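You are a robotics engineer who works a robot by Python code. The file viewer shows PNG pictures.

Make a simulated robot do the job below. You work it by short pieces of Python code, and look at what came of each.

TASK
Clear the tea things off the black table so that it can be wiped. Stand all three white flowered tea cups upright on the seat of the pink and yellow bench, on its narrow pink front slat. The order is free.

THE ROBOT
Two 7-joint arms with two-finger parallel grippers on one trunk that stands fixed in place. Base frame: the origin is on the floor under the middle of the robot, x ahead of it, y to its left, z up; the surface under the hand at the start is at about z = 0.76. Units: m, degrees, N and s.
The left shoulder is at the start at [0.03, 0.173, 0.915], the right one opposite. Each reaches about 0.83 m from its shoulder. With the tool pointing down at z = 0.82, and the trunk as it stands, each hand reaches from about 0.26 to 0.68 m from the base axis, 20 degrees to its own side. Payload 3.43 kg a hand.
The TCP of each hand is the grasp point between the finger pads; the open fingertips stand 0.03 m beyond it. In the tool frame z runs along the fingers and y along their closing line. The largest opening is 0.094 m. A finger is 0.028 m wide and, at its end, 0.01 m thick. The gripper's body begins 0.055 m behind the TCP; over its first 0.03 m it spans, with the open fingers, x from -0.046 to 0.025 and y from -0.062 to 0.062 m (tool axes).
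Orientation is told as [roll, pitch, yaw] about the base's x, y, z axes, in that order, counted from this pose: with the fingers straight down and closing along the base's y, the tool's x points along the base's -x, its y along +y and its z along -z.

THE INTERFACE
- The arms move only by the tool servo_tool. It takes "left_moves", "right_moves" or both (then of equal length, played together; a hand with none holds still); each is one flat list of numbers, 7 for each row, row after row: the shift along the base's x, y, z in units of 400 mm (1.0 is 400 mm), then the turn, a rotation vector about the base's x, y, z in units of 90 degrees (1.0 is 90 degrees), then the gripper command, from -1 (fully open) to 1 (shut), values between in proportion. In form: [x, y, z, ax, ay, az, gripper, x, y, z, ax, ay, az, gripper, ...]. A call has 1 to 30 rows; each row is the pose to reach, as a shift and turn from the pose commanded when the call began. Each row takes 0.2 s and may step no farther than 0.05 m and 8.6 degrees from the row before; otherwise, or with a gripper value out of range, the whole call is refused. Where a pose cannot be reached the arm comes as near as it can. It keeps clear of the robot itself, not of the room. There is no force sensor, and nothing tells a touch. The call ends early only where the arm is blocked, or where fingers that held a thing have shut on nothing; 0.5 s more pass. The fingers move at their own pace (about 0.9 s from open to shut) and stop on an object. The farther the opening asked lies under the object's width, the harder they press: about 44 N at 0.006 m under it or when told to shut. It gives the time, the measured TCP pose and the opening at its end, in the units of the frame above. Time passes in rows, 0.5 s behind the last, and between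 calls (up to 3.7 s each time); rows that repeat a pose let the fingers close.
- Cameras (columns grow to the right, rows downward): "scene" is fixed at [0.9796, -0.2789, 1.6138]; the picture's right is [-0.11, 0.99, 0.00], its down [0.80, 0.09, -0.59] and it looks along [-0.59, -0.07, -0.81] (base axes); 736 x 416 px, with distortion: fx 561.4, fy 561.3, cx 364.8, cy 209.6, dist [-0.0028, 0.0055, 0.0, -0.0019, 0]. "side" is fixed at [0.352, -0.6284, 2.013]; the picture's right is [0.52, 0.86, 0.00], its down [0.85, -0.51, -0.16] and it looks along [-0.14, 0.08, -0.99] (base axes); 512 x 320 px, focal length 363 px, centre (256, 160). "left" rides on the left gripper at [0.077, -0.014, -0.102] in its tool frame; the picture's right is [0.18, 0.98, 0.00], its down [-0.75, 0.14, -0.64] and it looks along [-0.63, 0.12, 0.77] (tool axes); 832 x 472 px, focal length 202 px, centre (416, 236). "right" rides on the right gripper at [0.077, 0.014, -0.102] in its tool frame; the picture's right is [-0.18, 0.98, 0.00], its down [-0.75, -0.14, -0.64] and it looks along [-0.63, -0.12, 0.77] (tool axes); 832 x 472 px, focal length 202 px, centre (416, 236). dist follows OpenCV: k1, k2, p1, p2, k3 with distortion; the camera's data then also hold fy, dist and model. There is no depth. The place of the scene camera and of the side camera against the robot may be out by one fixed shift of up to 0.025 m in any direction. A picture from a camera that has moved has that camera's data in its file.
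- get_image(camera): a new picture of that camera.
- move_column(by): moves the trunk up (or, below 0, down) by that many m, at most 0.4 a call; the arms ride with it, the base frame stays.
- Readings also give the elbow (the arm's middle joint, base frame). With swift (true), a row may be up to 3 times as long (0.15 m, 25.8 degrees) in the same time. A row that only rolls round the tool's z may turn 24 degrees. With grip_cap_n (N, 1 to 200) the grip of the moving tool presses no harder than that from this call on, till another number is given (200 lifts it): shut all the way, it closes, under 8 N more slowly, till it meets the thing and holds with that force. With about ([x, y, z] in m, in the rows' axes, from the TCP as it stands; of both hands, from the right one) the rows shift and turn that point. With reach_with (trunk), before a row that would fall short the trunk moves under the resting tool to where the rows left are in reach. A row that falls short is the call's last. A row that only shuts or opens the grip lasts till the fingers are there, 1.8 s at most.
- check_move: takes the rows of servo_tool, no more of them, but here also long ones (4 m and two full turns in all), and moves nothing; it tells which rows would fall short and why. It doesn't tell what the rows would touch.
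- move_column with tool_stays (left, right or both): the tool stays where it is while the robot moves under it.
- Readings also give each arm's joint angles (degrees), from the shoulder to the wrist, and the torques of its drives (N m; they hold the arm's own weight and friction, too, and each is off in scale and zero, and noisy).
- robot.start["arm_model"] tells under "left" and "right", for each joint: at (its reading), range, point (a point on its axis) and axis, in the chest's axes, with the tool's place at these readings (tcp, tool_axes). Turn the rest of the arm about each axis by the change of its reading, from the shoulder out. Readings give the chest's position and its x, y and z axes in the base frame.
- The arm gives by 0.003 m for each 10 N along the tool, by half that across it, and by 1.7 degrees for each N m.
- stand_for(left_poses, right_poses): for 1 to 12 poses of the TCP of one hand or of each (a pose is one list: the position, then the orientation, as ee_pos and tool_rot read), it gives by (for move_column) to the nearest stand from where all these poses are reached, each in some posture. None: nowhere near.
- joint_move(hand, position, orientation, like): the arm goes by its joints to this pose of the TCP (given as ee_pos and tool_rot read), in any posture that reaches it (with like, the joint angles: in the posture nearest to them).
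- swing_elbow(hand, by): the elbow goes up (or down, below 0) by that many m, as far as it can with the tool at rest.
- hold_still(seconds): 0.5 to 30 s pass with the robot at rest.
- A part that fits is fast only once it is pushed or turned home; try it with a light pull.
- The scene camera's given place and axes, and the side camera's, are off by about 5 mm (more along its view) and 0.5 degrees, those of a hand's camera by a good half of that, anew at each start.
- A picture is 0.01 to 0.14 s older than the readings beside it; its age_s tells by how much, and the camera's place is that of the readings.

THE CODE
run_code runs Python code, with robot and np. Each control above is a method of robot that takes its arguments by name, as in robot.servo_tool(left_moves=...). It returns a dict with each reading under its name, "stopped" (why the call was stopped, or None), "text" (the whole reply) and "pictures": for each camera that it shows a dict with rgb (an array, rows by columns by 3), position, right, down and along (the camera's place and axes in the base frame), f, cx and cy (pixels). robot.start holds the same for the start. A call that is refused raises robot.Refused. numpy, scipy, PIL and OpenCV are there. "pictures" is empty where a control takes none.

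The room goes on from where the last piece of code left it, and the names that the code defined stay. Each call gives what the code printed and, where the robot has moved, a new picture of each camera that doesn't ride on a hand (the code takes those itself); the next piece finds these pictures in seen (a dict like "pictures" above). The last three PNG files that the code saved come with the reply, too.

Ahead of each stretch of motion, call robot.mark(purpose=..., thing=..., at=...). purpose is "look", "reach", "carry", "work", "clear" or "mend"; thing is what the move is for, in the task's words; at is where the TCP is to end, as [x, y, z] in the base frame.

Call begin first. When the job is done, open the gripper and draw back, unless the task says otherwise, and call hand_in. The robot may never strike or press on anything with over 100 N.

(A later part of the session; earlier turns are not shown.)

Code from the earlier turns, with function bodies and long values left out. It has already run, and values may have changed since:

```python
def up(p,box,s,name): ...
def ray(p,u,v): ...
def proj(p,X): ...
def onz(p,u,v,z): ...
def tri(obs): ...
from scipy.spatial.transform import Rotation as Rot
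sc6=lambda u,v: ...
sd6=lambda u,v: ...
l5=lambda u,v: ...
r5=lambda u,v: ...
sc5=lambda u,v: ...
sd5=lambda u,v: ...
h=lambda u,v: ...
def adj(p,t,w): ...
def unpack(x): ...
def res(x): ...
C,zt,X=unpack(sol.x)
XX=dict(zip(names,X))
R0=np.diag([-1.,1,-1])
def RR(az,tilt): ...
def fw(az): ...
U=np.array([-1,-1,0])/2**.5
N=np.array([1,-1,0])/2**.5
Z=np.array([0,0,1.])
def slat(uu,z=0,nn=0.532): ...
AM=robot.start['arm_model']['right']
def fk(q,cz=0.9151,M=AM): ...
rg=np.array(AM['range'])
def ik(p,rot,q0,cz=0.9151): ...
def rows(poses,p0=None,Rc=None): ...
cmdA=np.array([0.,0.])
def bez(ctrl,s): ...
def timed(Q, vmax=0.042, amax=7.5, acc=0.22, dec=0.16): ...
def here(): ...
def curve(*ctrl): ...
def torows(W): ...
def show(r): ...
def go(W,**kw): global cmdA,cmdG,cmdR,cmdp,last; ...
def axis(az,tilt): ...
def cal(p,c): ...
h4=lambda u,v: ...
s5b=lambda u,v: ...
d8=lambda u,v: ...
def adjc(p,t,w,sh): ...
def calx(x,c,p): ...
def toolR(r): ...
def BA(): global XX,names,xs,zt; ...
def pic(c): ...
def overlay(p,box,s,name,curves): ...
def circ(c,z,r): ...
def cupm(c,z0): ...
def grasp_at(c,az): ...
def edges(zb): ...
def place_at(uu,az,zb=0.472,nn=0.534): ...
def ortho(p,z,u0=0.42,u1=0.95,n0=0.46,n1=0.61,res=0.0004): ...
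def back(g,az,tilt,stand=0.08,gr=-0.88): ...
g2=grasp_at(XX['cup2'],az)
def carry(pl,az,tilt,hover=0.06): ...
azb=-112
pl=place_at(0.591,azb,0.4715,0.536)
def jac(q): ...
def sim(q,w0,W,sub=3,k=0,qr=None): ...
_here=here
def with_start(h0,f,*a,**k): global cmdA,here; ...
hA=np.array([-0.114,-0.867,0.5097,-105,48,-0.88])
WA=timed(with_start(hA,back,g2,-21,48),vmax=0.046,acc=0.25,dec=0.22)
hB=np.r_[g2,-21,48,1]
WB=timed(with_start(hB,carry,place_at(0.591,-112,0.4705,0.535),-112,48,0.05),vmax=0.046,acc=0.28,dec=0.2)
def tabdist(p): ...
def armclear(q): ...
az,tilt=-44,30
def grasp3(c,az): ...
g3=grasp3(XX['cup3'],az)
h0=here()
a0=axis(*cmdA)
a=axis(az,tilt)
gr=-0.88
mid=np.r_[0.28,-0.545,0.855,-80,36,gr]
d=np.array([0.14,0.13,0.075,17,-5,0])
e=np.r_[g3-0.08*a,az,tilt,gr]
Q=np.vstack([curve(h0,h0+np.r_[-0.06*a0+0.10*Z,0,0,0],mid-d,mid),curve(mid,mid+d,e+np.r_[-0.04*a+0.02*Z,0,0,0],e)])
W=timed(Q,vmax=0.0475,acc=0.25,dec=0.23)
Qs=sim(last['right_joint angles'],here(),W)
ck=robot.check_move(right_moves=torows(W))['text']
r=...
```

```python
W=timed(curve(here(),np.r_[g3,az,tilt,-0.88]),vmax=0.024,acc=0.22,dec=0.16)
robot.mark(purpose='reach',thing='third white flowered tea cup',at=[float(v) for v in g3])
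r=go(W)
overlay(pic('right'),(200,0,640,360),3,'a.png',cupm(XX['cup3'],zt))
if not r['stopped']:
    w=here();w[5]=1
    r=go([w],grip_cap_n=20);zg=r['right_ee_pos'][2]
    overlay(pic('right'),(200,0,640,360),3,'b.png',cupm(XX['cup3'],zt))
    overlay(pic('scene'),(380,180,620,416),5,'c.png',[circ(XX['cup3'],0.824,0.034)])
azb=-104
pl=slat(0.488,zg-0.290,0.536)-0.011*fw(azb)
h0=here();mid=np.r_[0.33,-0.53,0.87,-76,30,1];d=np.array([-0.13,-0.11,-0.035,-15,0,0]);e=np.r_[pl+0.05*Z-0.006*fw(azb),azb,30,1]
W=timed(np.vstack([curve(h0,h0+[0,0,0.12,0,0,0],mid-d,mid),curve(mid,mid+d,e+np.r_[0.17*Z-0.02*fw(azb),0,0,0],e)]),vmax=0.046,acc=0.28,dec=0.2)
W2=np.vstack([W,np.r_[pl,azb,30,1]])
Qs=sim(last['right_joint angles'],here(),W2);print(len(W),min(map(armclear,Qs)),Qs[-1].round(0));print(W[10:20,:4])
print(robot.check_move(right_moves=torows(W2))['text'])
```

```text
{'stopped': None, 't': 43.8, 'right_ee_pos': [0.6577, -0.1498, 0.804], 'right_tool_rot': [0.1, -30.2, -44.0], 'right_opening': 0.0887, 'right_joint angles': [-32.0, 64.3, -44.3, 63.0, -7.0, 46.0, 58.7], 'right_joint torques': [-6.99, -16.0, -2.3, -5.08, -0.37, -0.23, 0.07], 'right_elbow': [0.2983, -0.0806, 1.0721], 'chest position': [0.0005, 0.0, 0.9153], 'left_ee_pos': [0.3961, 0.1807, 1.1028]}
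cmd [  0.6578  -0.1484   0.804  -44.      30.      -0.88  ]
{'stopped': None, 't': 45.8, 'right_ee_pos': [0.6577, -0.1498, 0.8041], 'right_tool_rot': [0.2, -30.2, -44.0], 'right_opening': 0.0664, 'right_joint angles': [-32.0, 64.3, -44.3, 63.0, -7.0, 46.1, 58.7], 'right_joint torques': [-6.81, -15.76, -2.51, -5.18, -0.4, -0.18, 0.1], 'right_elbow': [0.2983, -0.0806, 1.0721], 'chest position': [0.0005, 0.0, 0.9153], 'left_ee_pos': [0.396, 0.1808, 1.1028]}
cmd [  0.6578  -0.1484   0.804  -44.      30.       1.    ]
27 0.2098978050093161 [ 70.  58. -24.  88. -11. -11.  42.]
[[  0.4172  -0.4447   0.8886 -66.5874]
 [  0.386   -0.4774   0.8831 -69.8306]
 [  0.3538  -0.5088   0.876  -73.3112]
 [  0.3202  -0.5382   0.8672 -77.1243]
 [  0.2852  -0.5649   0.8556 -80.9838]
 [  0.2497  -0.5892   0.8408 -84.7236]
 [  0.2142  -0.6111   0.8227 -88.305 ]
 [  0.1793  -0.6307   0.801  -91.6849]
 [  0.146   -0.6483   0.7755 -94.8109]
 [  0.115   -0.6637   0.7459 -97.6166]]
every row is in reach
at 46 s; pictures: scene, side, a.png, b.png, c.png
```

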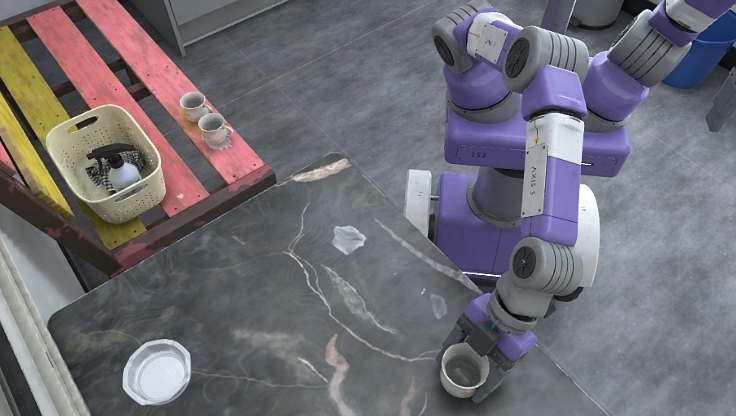

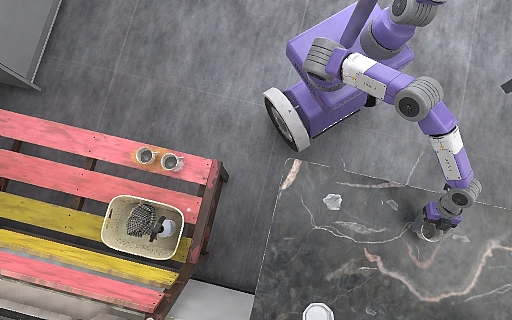

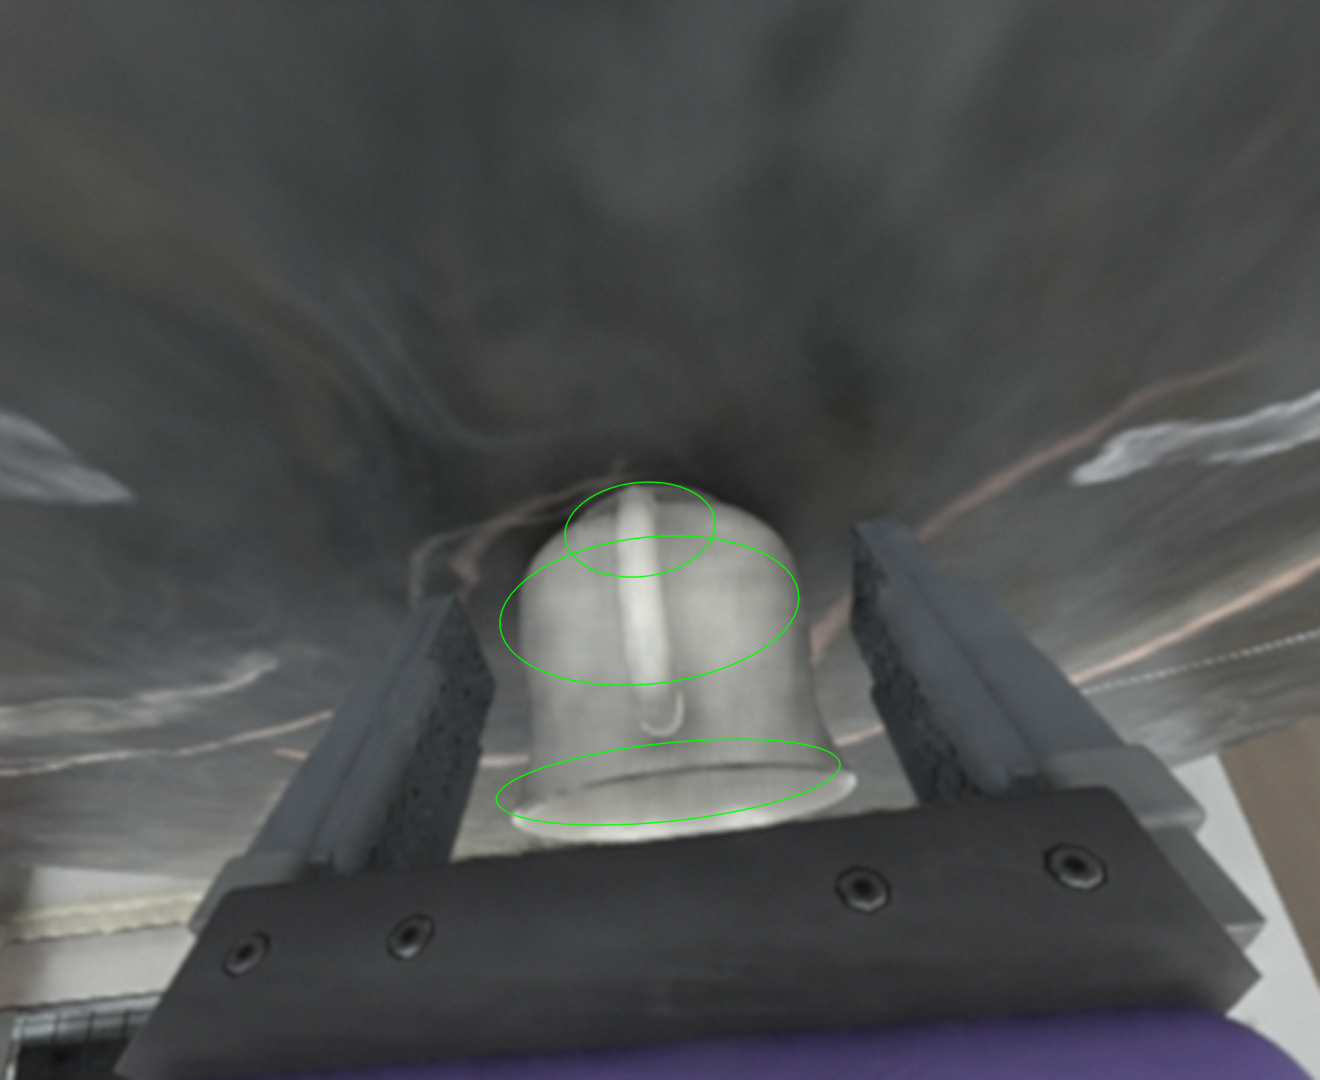

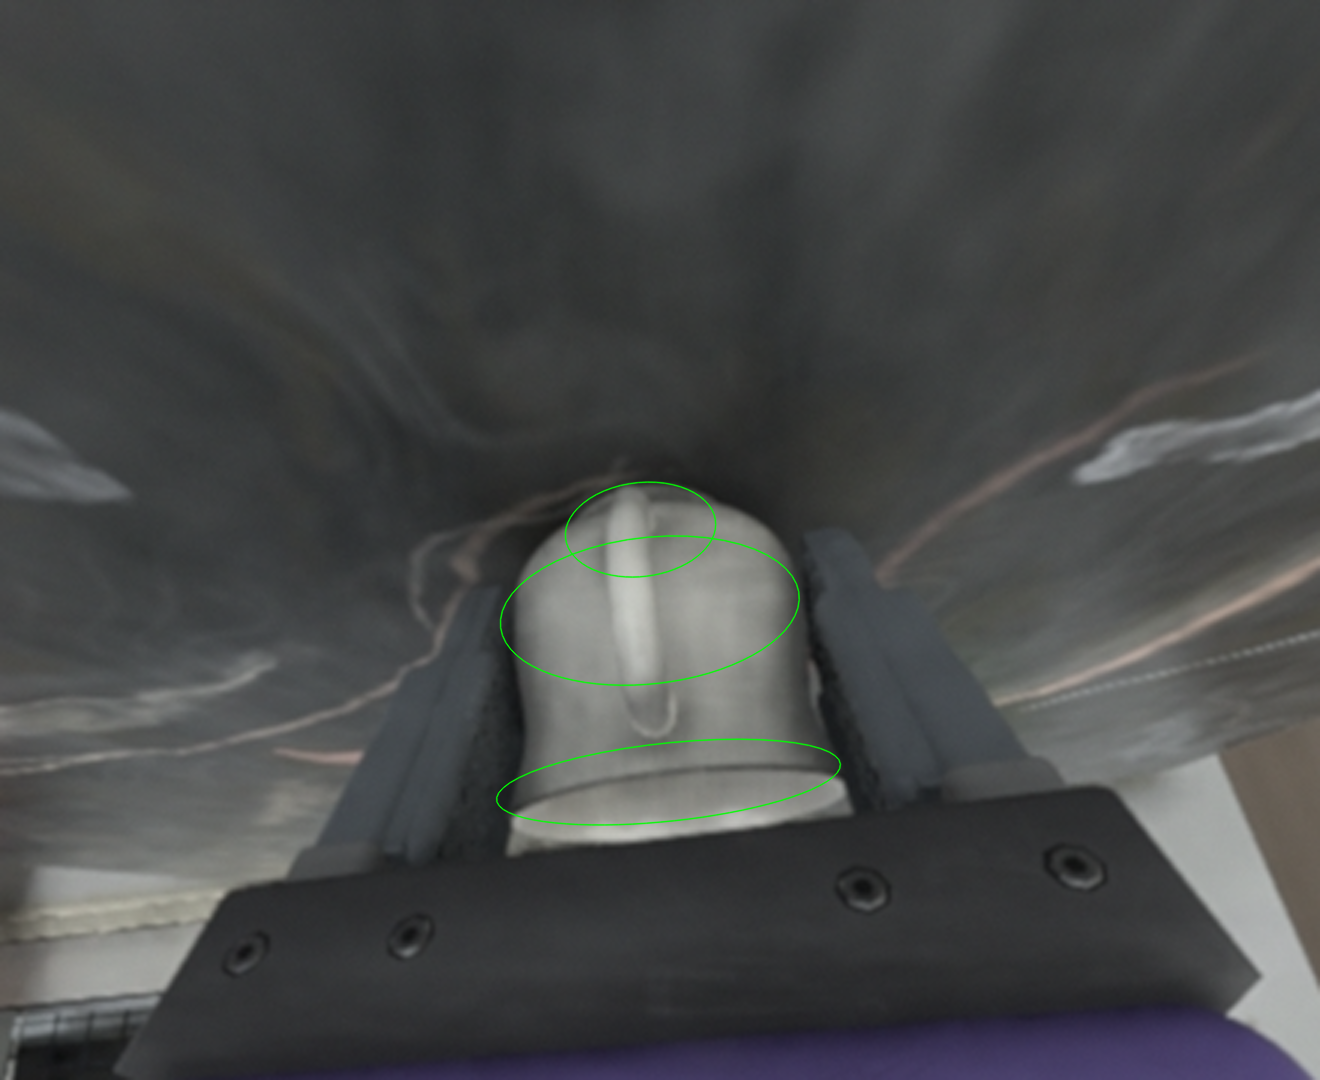

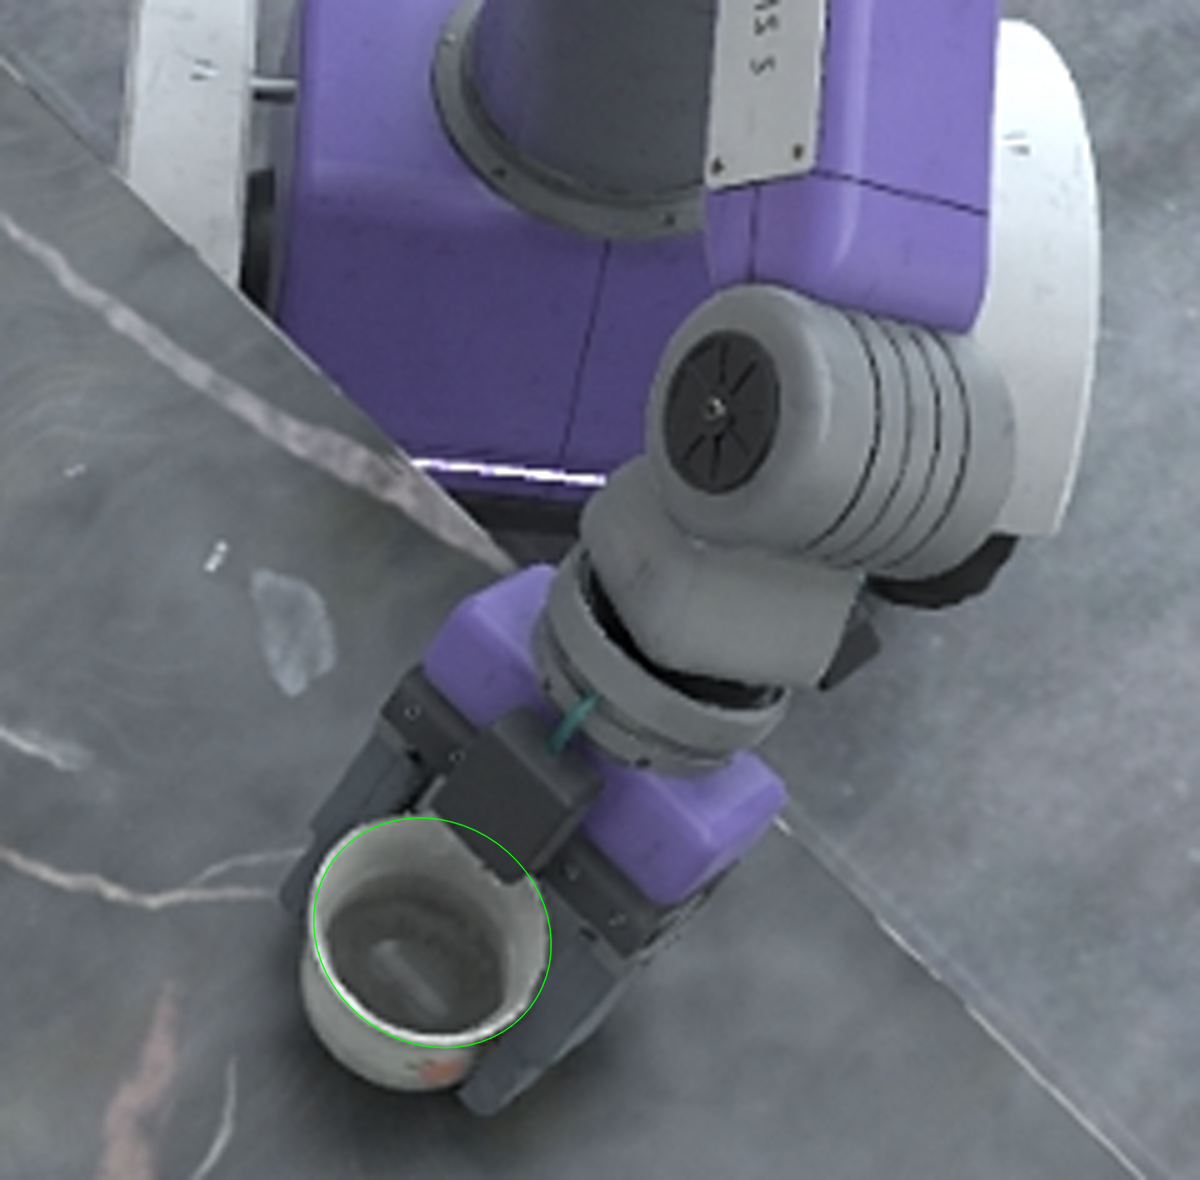

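```python
robot.mark(purpose='carry',thing='third white flowered tea cup',at=[float(v) for v in pl])
r=go(W)
overlay(pic('right'),(200,0,640,360),3,'a.png',cupm(slat(0.591,0,0.536),0.471)+[circ(slat(0.488,0,0.536),0.471,0.019)])
up(pic('scene'),(140,60,320,220),6,'b.png')
up(pic('side'),(110,110,250,210),8,'c.png')
```

```text
{'stopped': None, 't': 51.7, 'right_ee_pos': [0.0369, -0.7088, 0.5644], 'right_tool_rot': [0.2, -30.0, -104.1], 'right_opening': 0.0663, 'right_joint angles': [68.9, 48.9, -24.3, 95.7, -9.9, -9.9, 38.5], 'right_joint torques': [-1.24, -16.36, -2.19, -2.78, 0.01, -0.47, 0.09], 'right_elbow': [0.1111, -0.4729, 1.0058], 'chest position': [0.0005, -0.0001, 0.9153], 'left_ee_pos': [0.3961, 0.1807, 1.1029]}
cmd [   0.0381   -0.7076    0.5641 -104.       30.        1.    ]
at 52 s; pictures: scene, side, a.png, b.png, c.png
```

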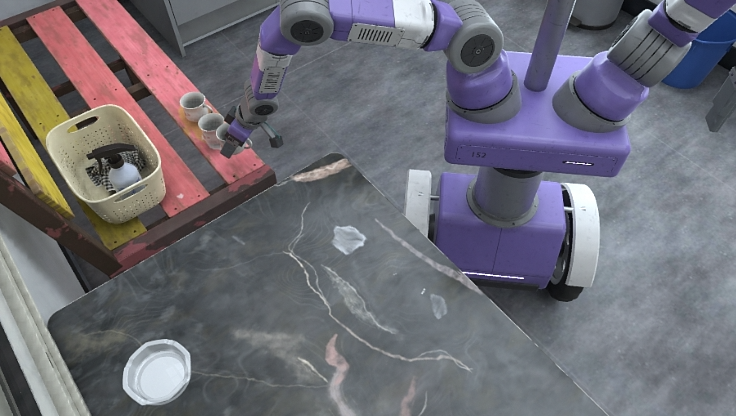

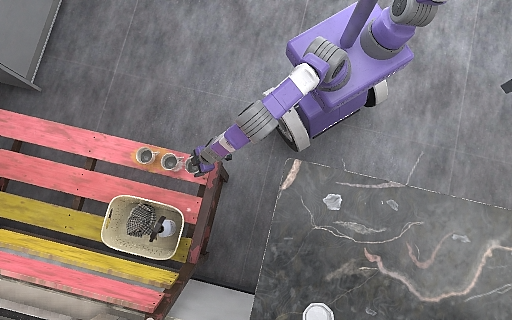

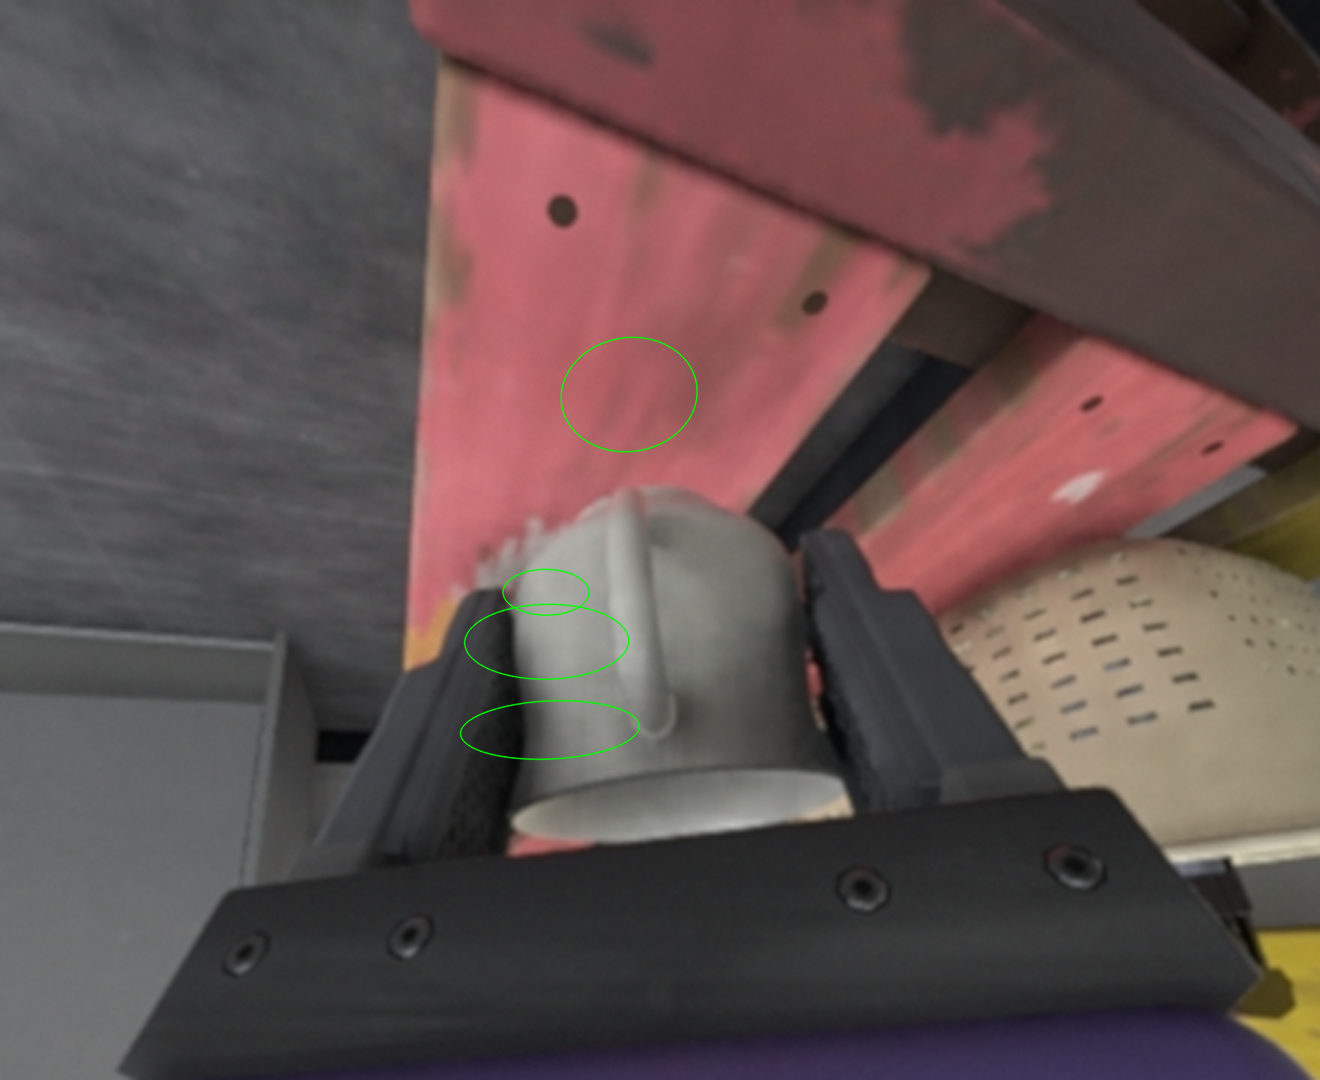

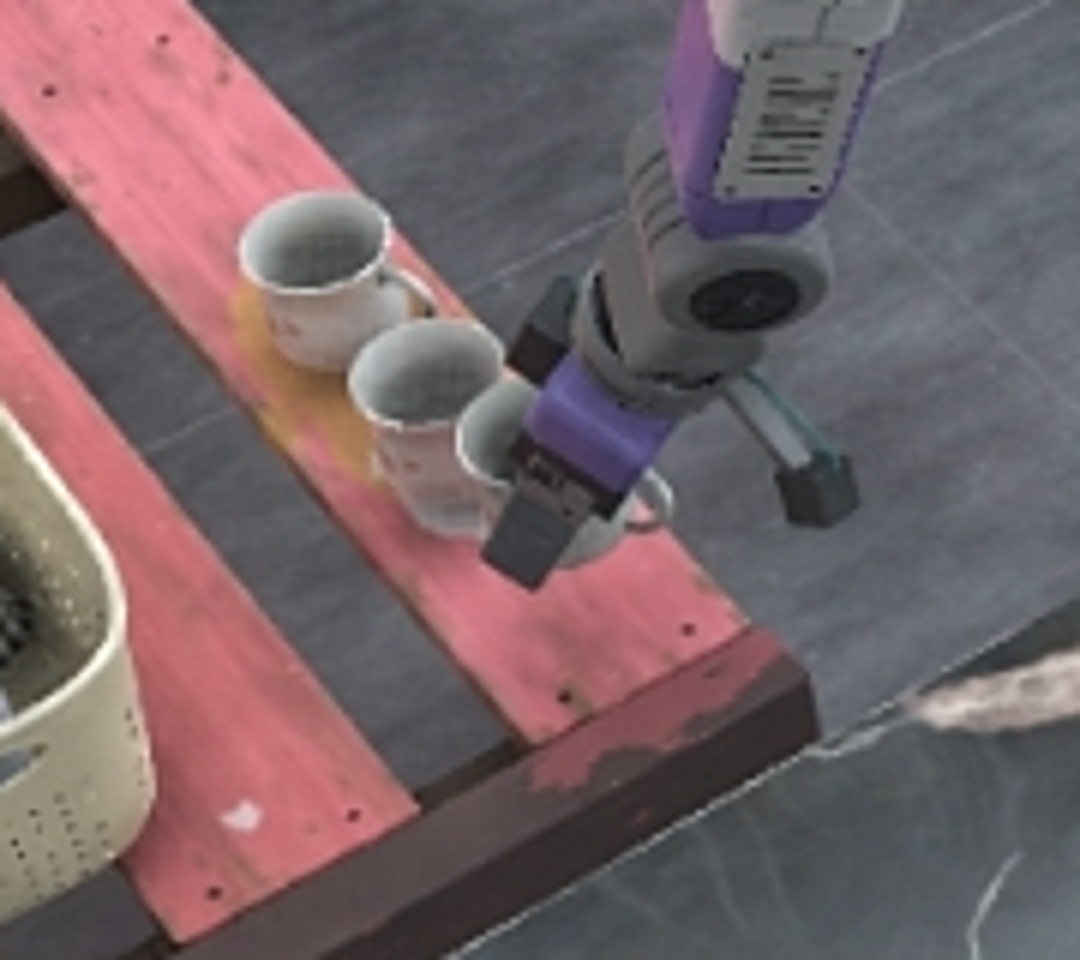

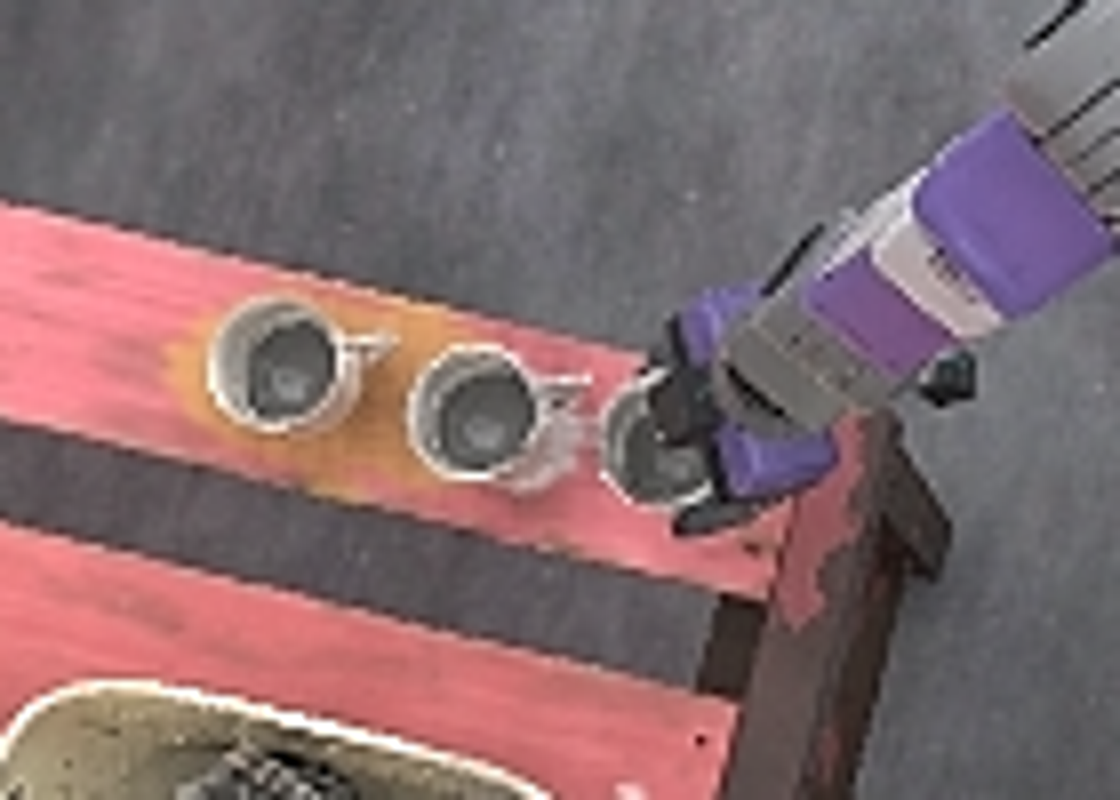

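```python
pl[2]=0.5128
W=timed(curve(here(),np.r_[pl+0.02*Z,azb,30,1],np.r_[pl,azb,30,1]),vmax=0.02,acc=0.3,dec=0.12)
robot.mark(purpose='carry',thing='third white flowered tea cup',at=[float(v) for v in pl])
r=go(W)
up(pic('right'),(200,0,640,360),3,'a.png')
out=pl-0.12*axis(azb,30)+0.09*Z
if r['right_ee_pos'][2]<0.515 and not r['stopped']:
    w=here();w[5]=-1
    robot.mark(purpose='clear',thing='third white flowered tea cup',at=[float(v) for v in out])
    r=go([w])
    up(pic('right'),(200,0,640,360),3,'b.png')
    up(pic('side'),(110,110,250,210),8,'c.png')
```

```text
{'stopped': None, 't': 53.5, 'right_ee_pos': [0.0364, -0.7134, 0.5141], 'right_tool_rot': [0.2, -30.0, -104.3], 'right_opening': 0.0663, 'right_joint angles': [70.8, 57.6, -23.4, 88.1, -8.3, -11.0, 39.1], 'right_joint torques': [-1.71, -15.66, -2.65, -2.45, 0.13, -0.49, 0.12], 'right_elbow': [0.1111, -0.4858, 0.9583], 'chest position': [0.0005, 0.0002, 0.9154], 'left_ee_pos': [0.396, 0.1809, 1.1028]}
cmd [   0.0366   -0.7134    0.5128 -104.       30.        1.    ]
{'stopped': None, 't': 54.3, 'right_ee_pos': [0.037, -0.7128, 0.5125], 'right_tool_rot': [0.1, -30.1, -104.2], 'right_opening': 0.094, 'right_joint angles': [70.7, 57.8, -23.5, 88.0, -8.2, -11.1, 39.2], 'right_joint torques': [-1.2, -17.09, -2.09, -2.22, -0.02, -0.39, 0.09], 'right_elbow': [0.1128, -0.4831, 0.9579], 'chest position': [0.0005, 0.0, 0.9153], 'left_ee_pos': [0.396, 0.1808, 1.1028]}
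cmd [   0.0366   -0.7134    0.5128 -104.       30.       -1.    ]
at 54 s; pictures: scene, side, a.png, b.png, c.png
```

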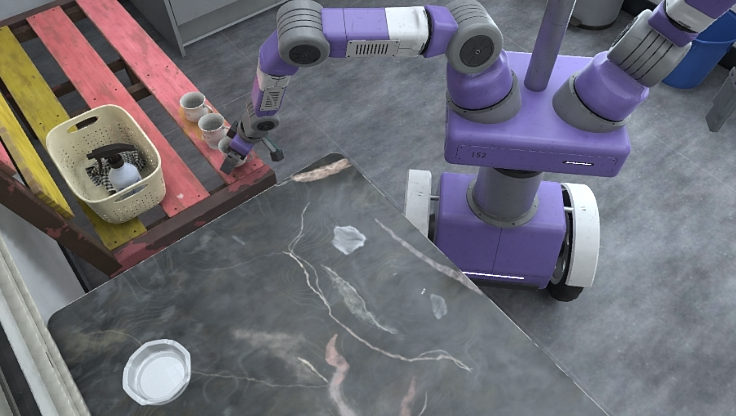

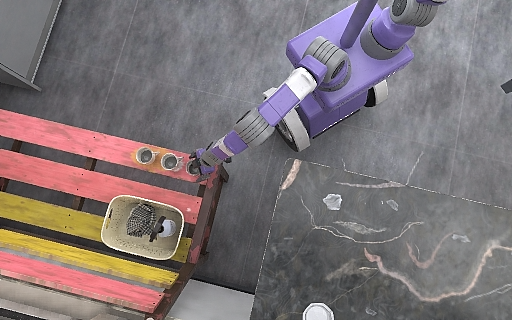

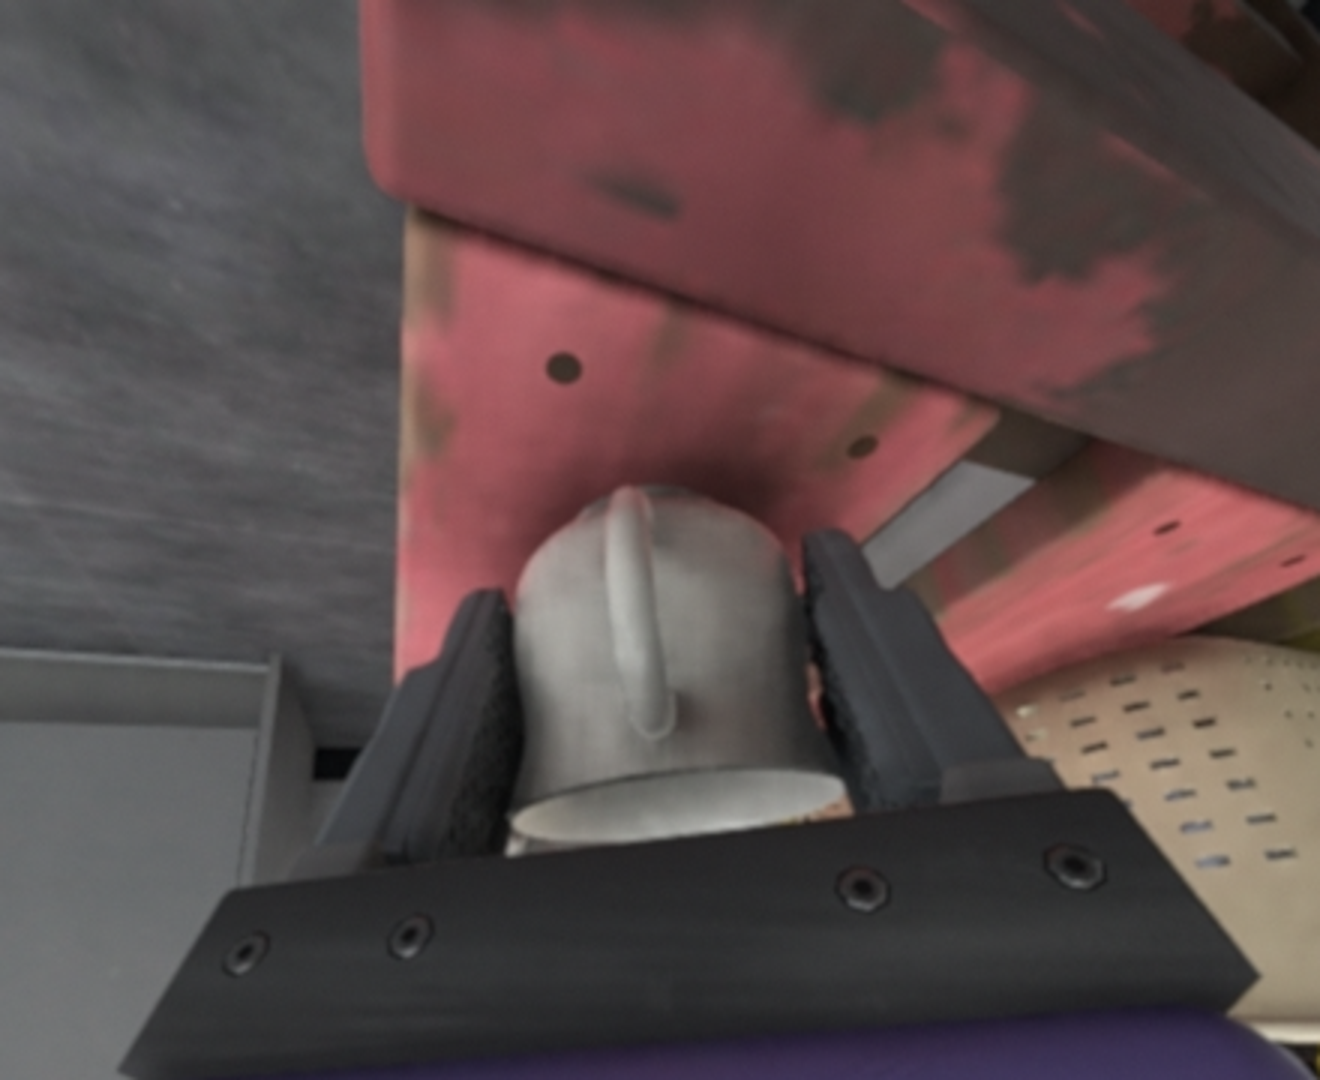

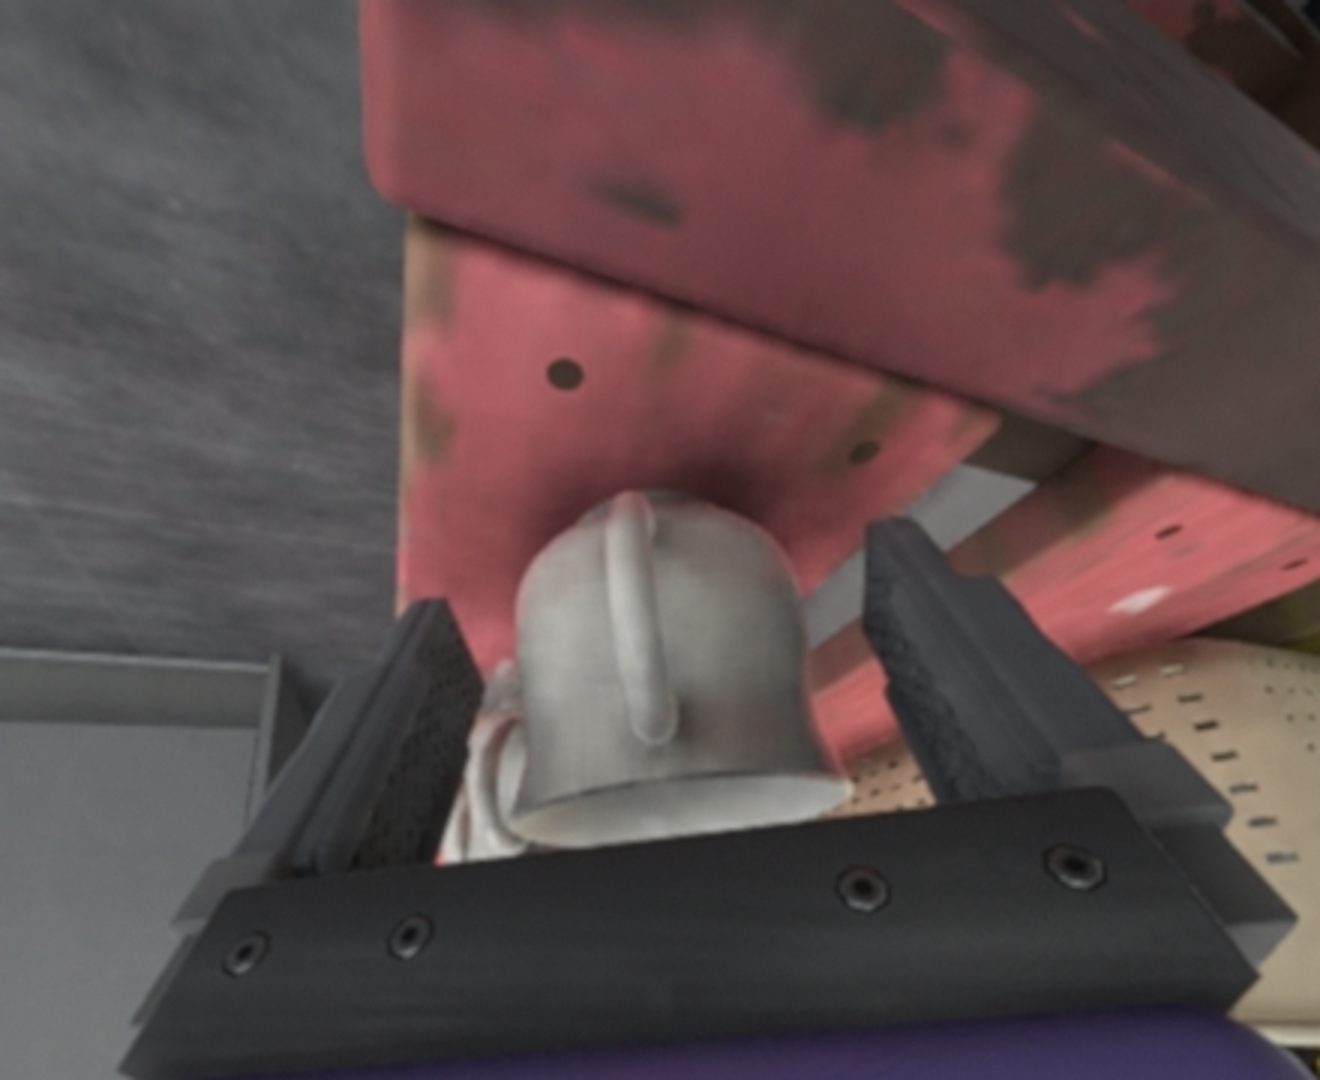

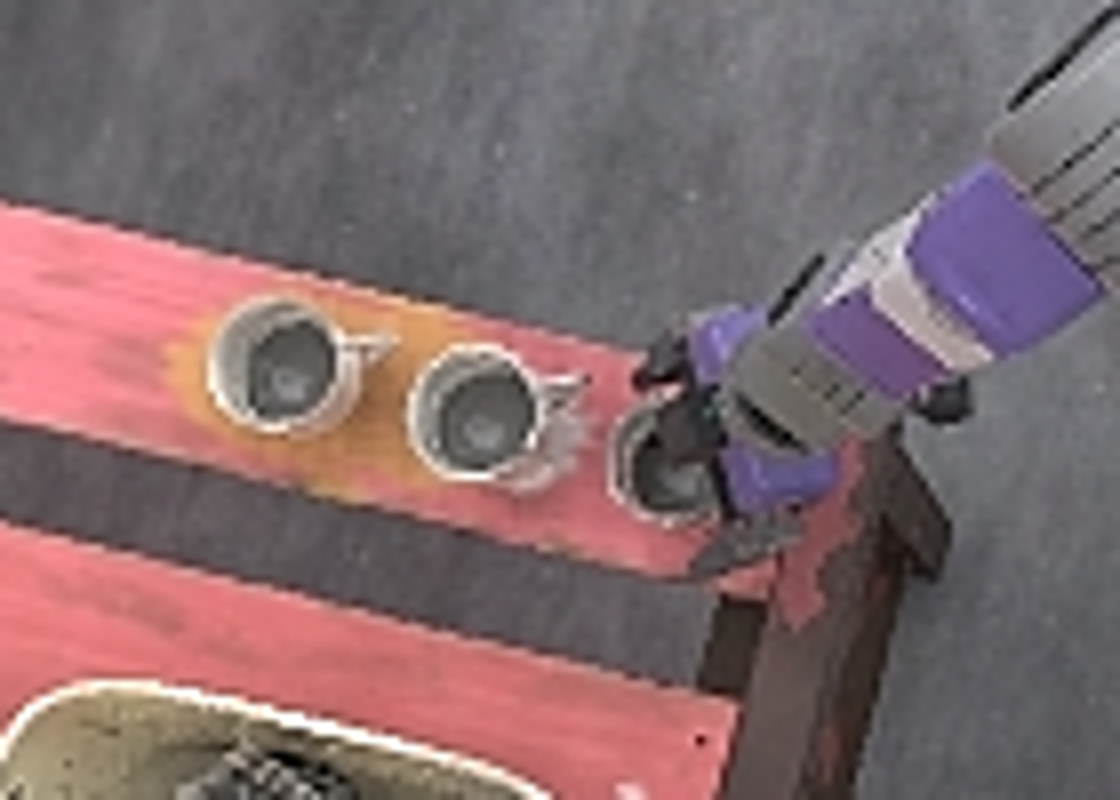

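```python
out=pl-0.16*axis(azb,30)+0.06*Z
W=timed(curve(here(),np.r_[out,azb,30,-1]),vmax=0.04)
Qs=sim(last['right_joint angles'],here(),W);print(min(map(armclear,Qs)))
ck=robot.check_move(right_moves=torows(W))['text'];print(ck)
if 'every row' in ck:
    robot.mark(purpose='clear',thing='third white flowered tea cup',at=[float(v) for v in out])
    r=go(W)
rims=[circ(slat(u_,0,0.536),0.471+0.064,0.034) for u_ in(0.698,0.591,0.488)]
up(pic('right'),(200,0,640,360),3,'a.png')
overlay(pic('scene'),(140,60,320,220),6,'b.png',rims)
overlay(pic('side'),(110,110,250,210),8,'c.png',rims)
```

```text
0.21142141233907064
every row is in reach
{'stopped': None, 't': 56.8, 'right_ee_pos': [0.0569, -0.6368, 0.7106], 'right_tool_rot': [0.1, -30.0, -104.2], 'right_opening': 0.094, 'right_joint angles': [44.5, 22.6, -44.0, 121.0, -4.2, -5.8, 30.6], 'right_joint torques': [-1.79, -10.43, -2.02, -3.1, 0.06, -0.39, 0.1], 'right_elbow': [0.1142, -0.3853, 1.1469], 'chest position': [0.0005, 0.0, 0.9153], 'left_ee_pos': [0.3961, 0.1807, 1.1028]}
cmd [   0.056    -0.6358    0.7114 -104.       30.       -1.    ]
at 57 s; pictures: scene, side, a.png, b.png, c.png
```

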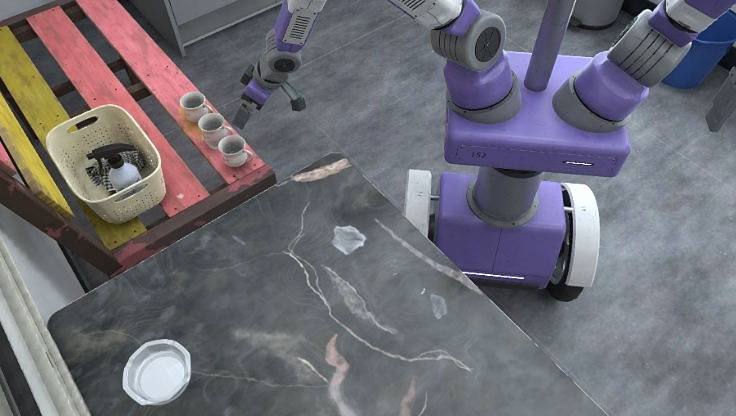

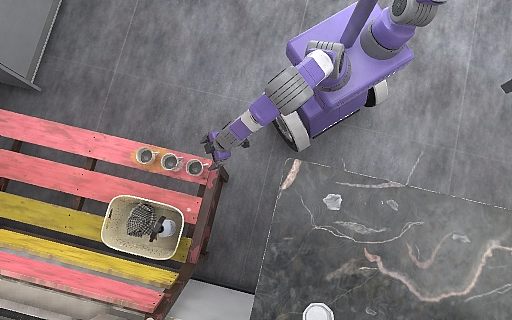

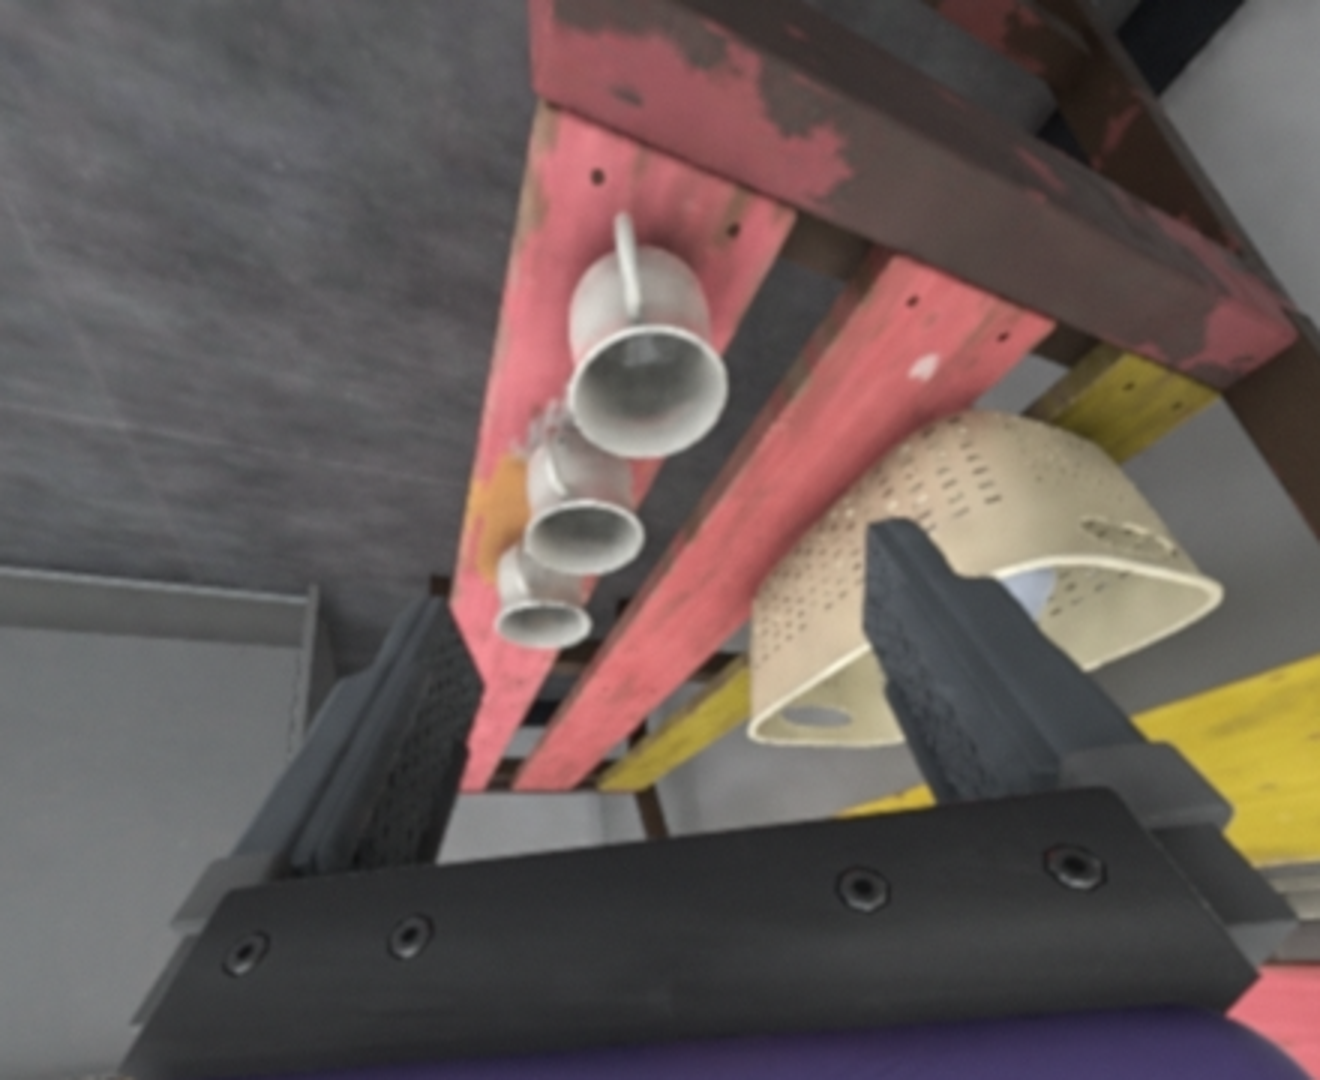

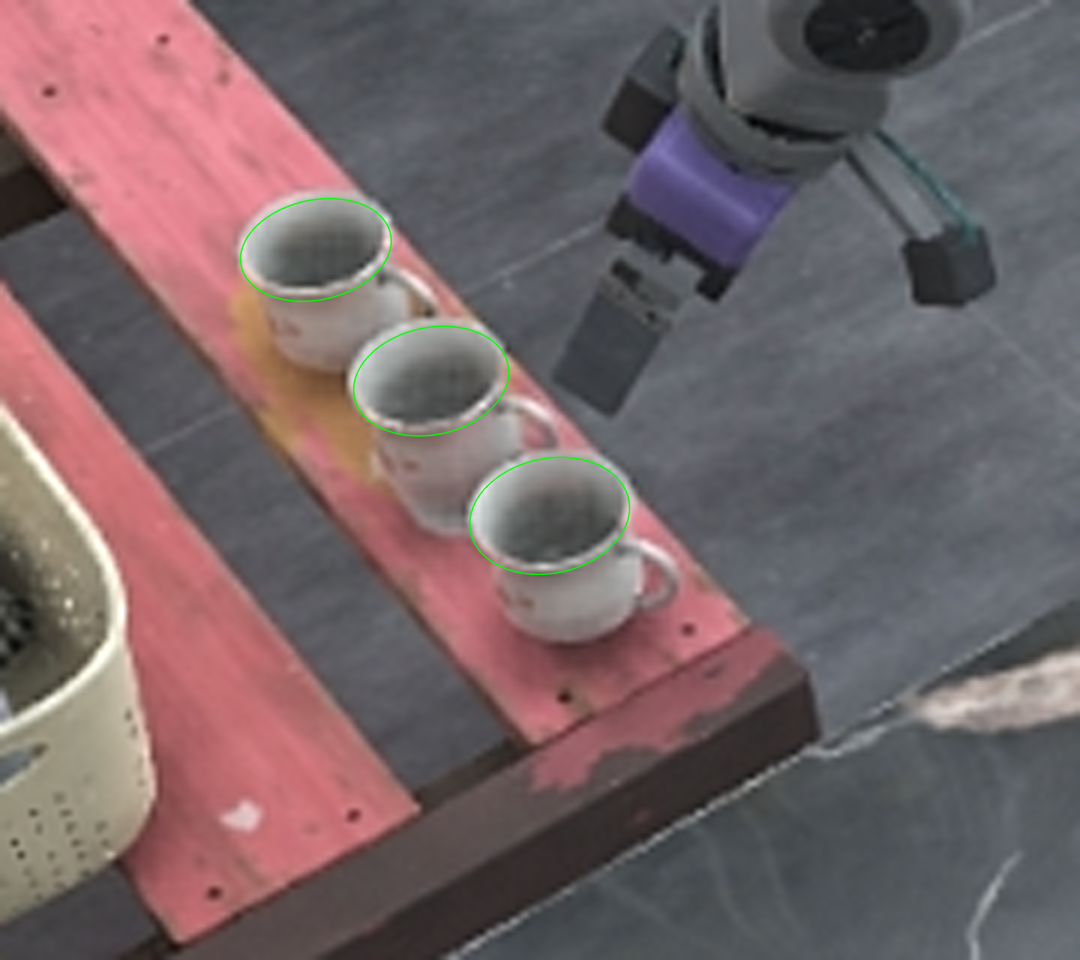

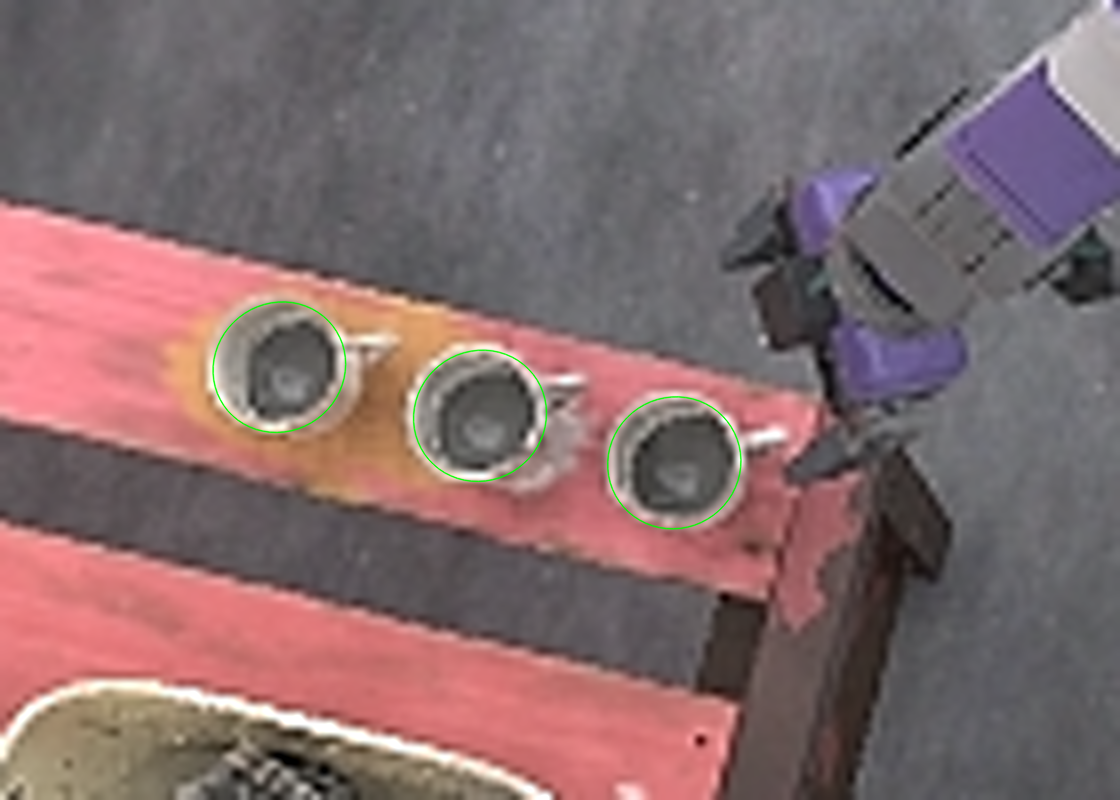

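Request:
hand_in()

```text
Handed in.
```

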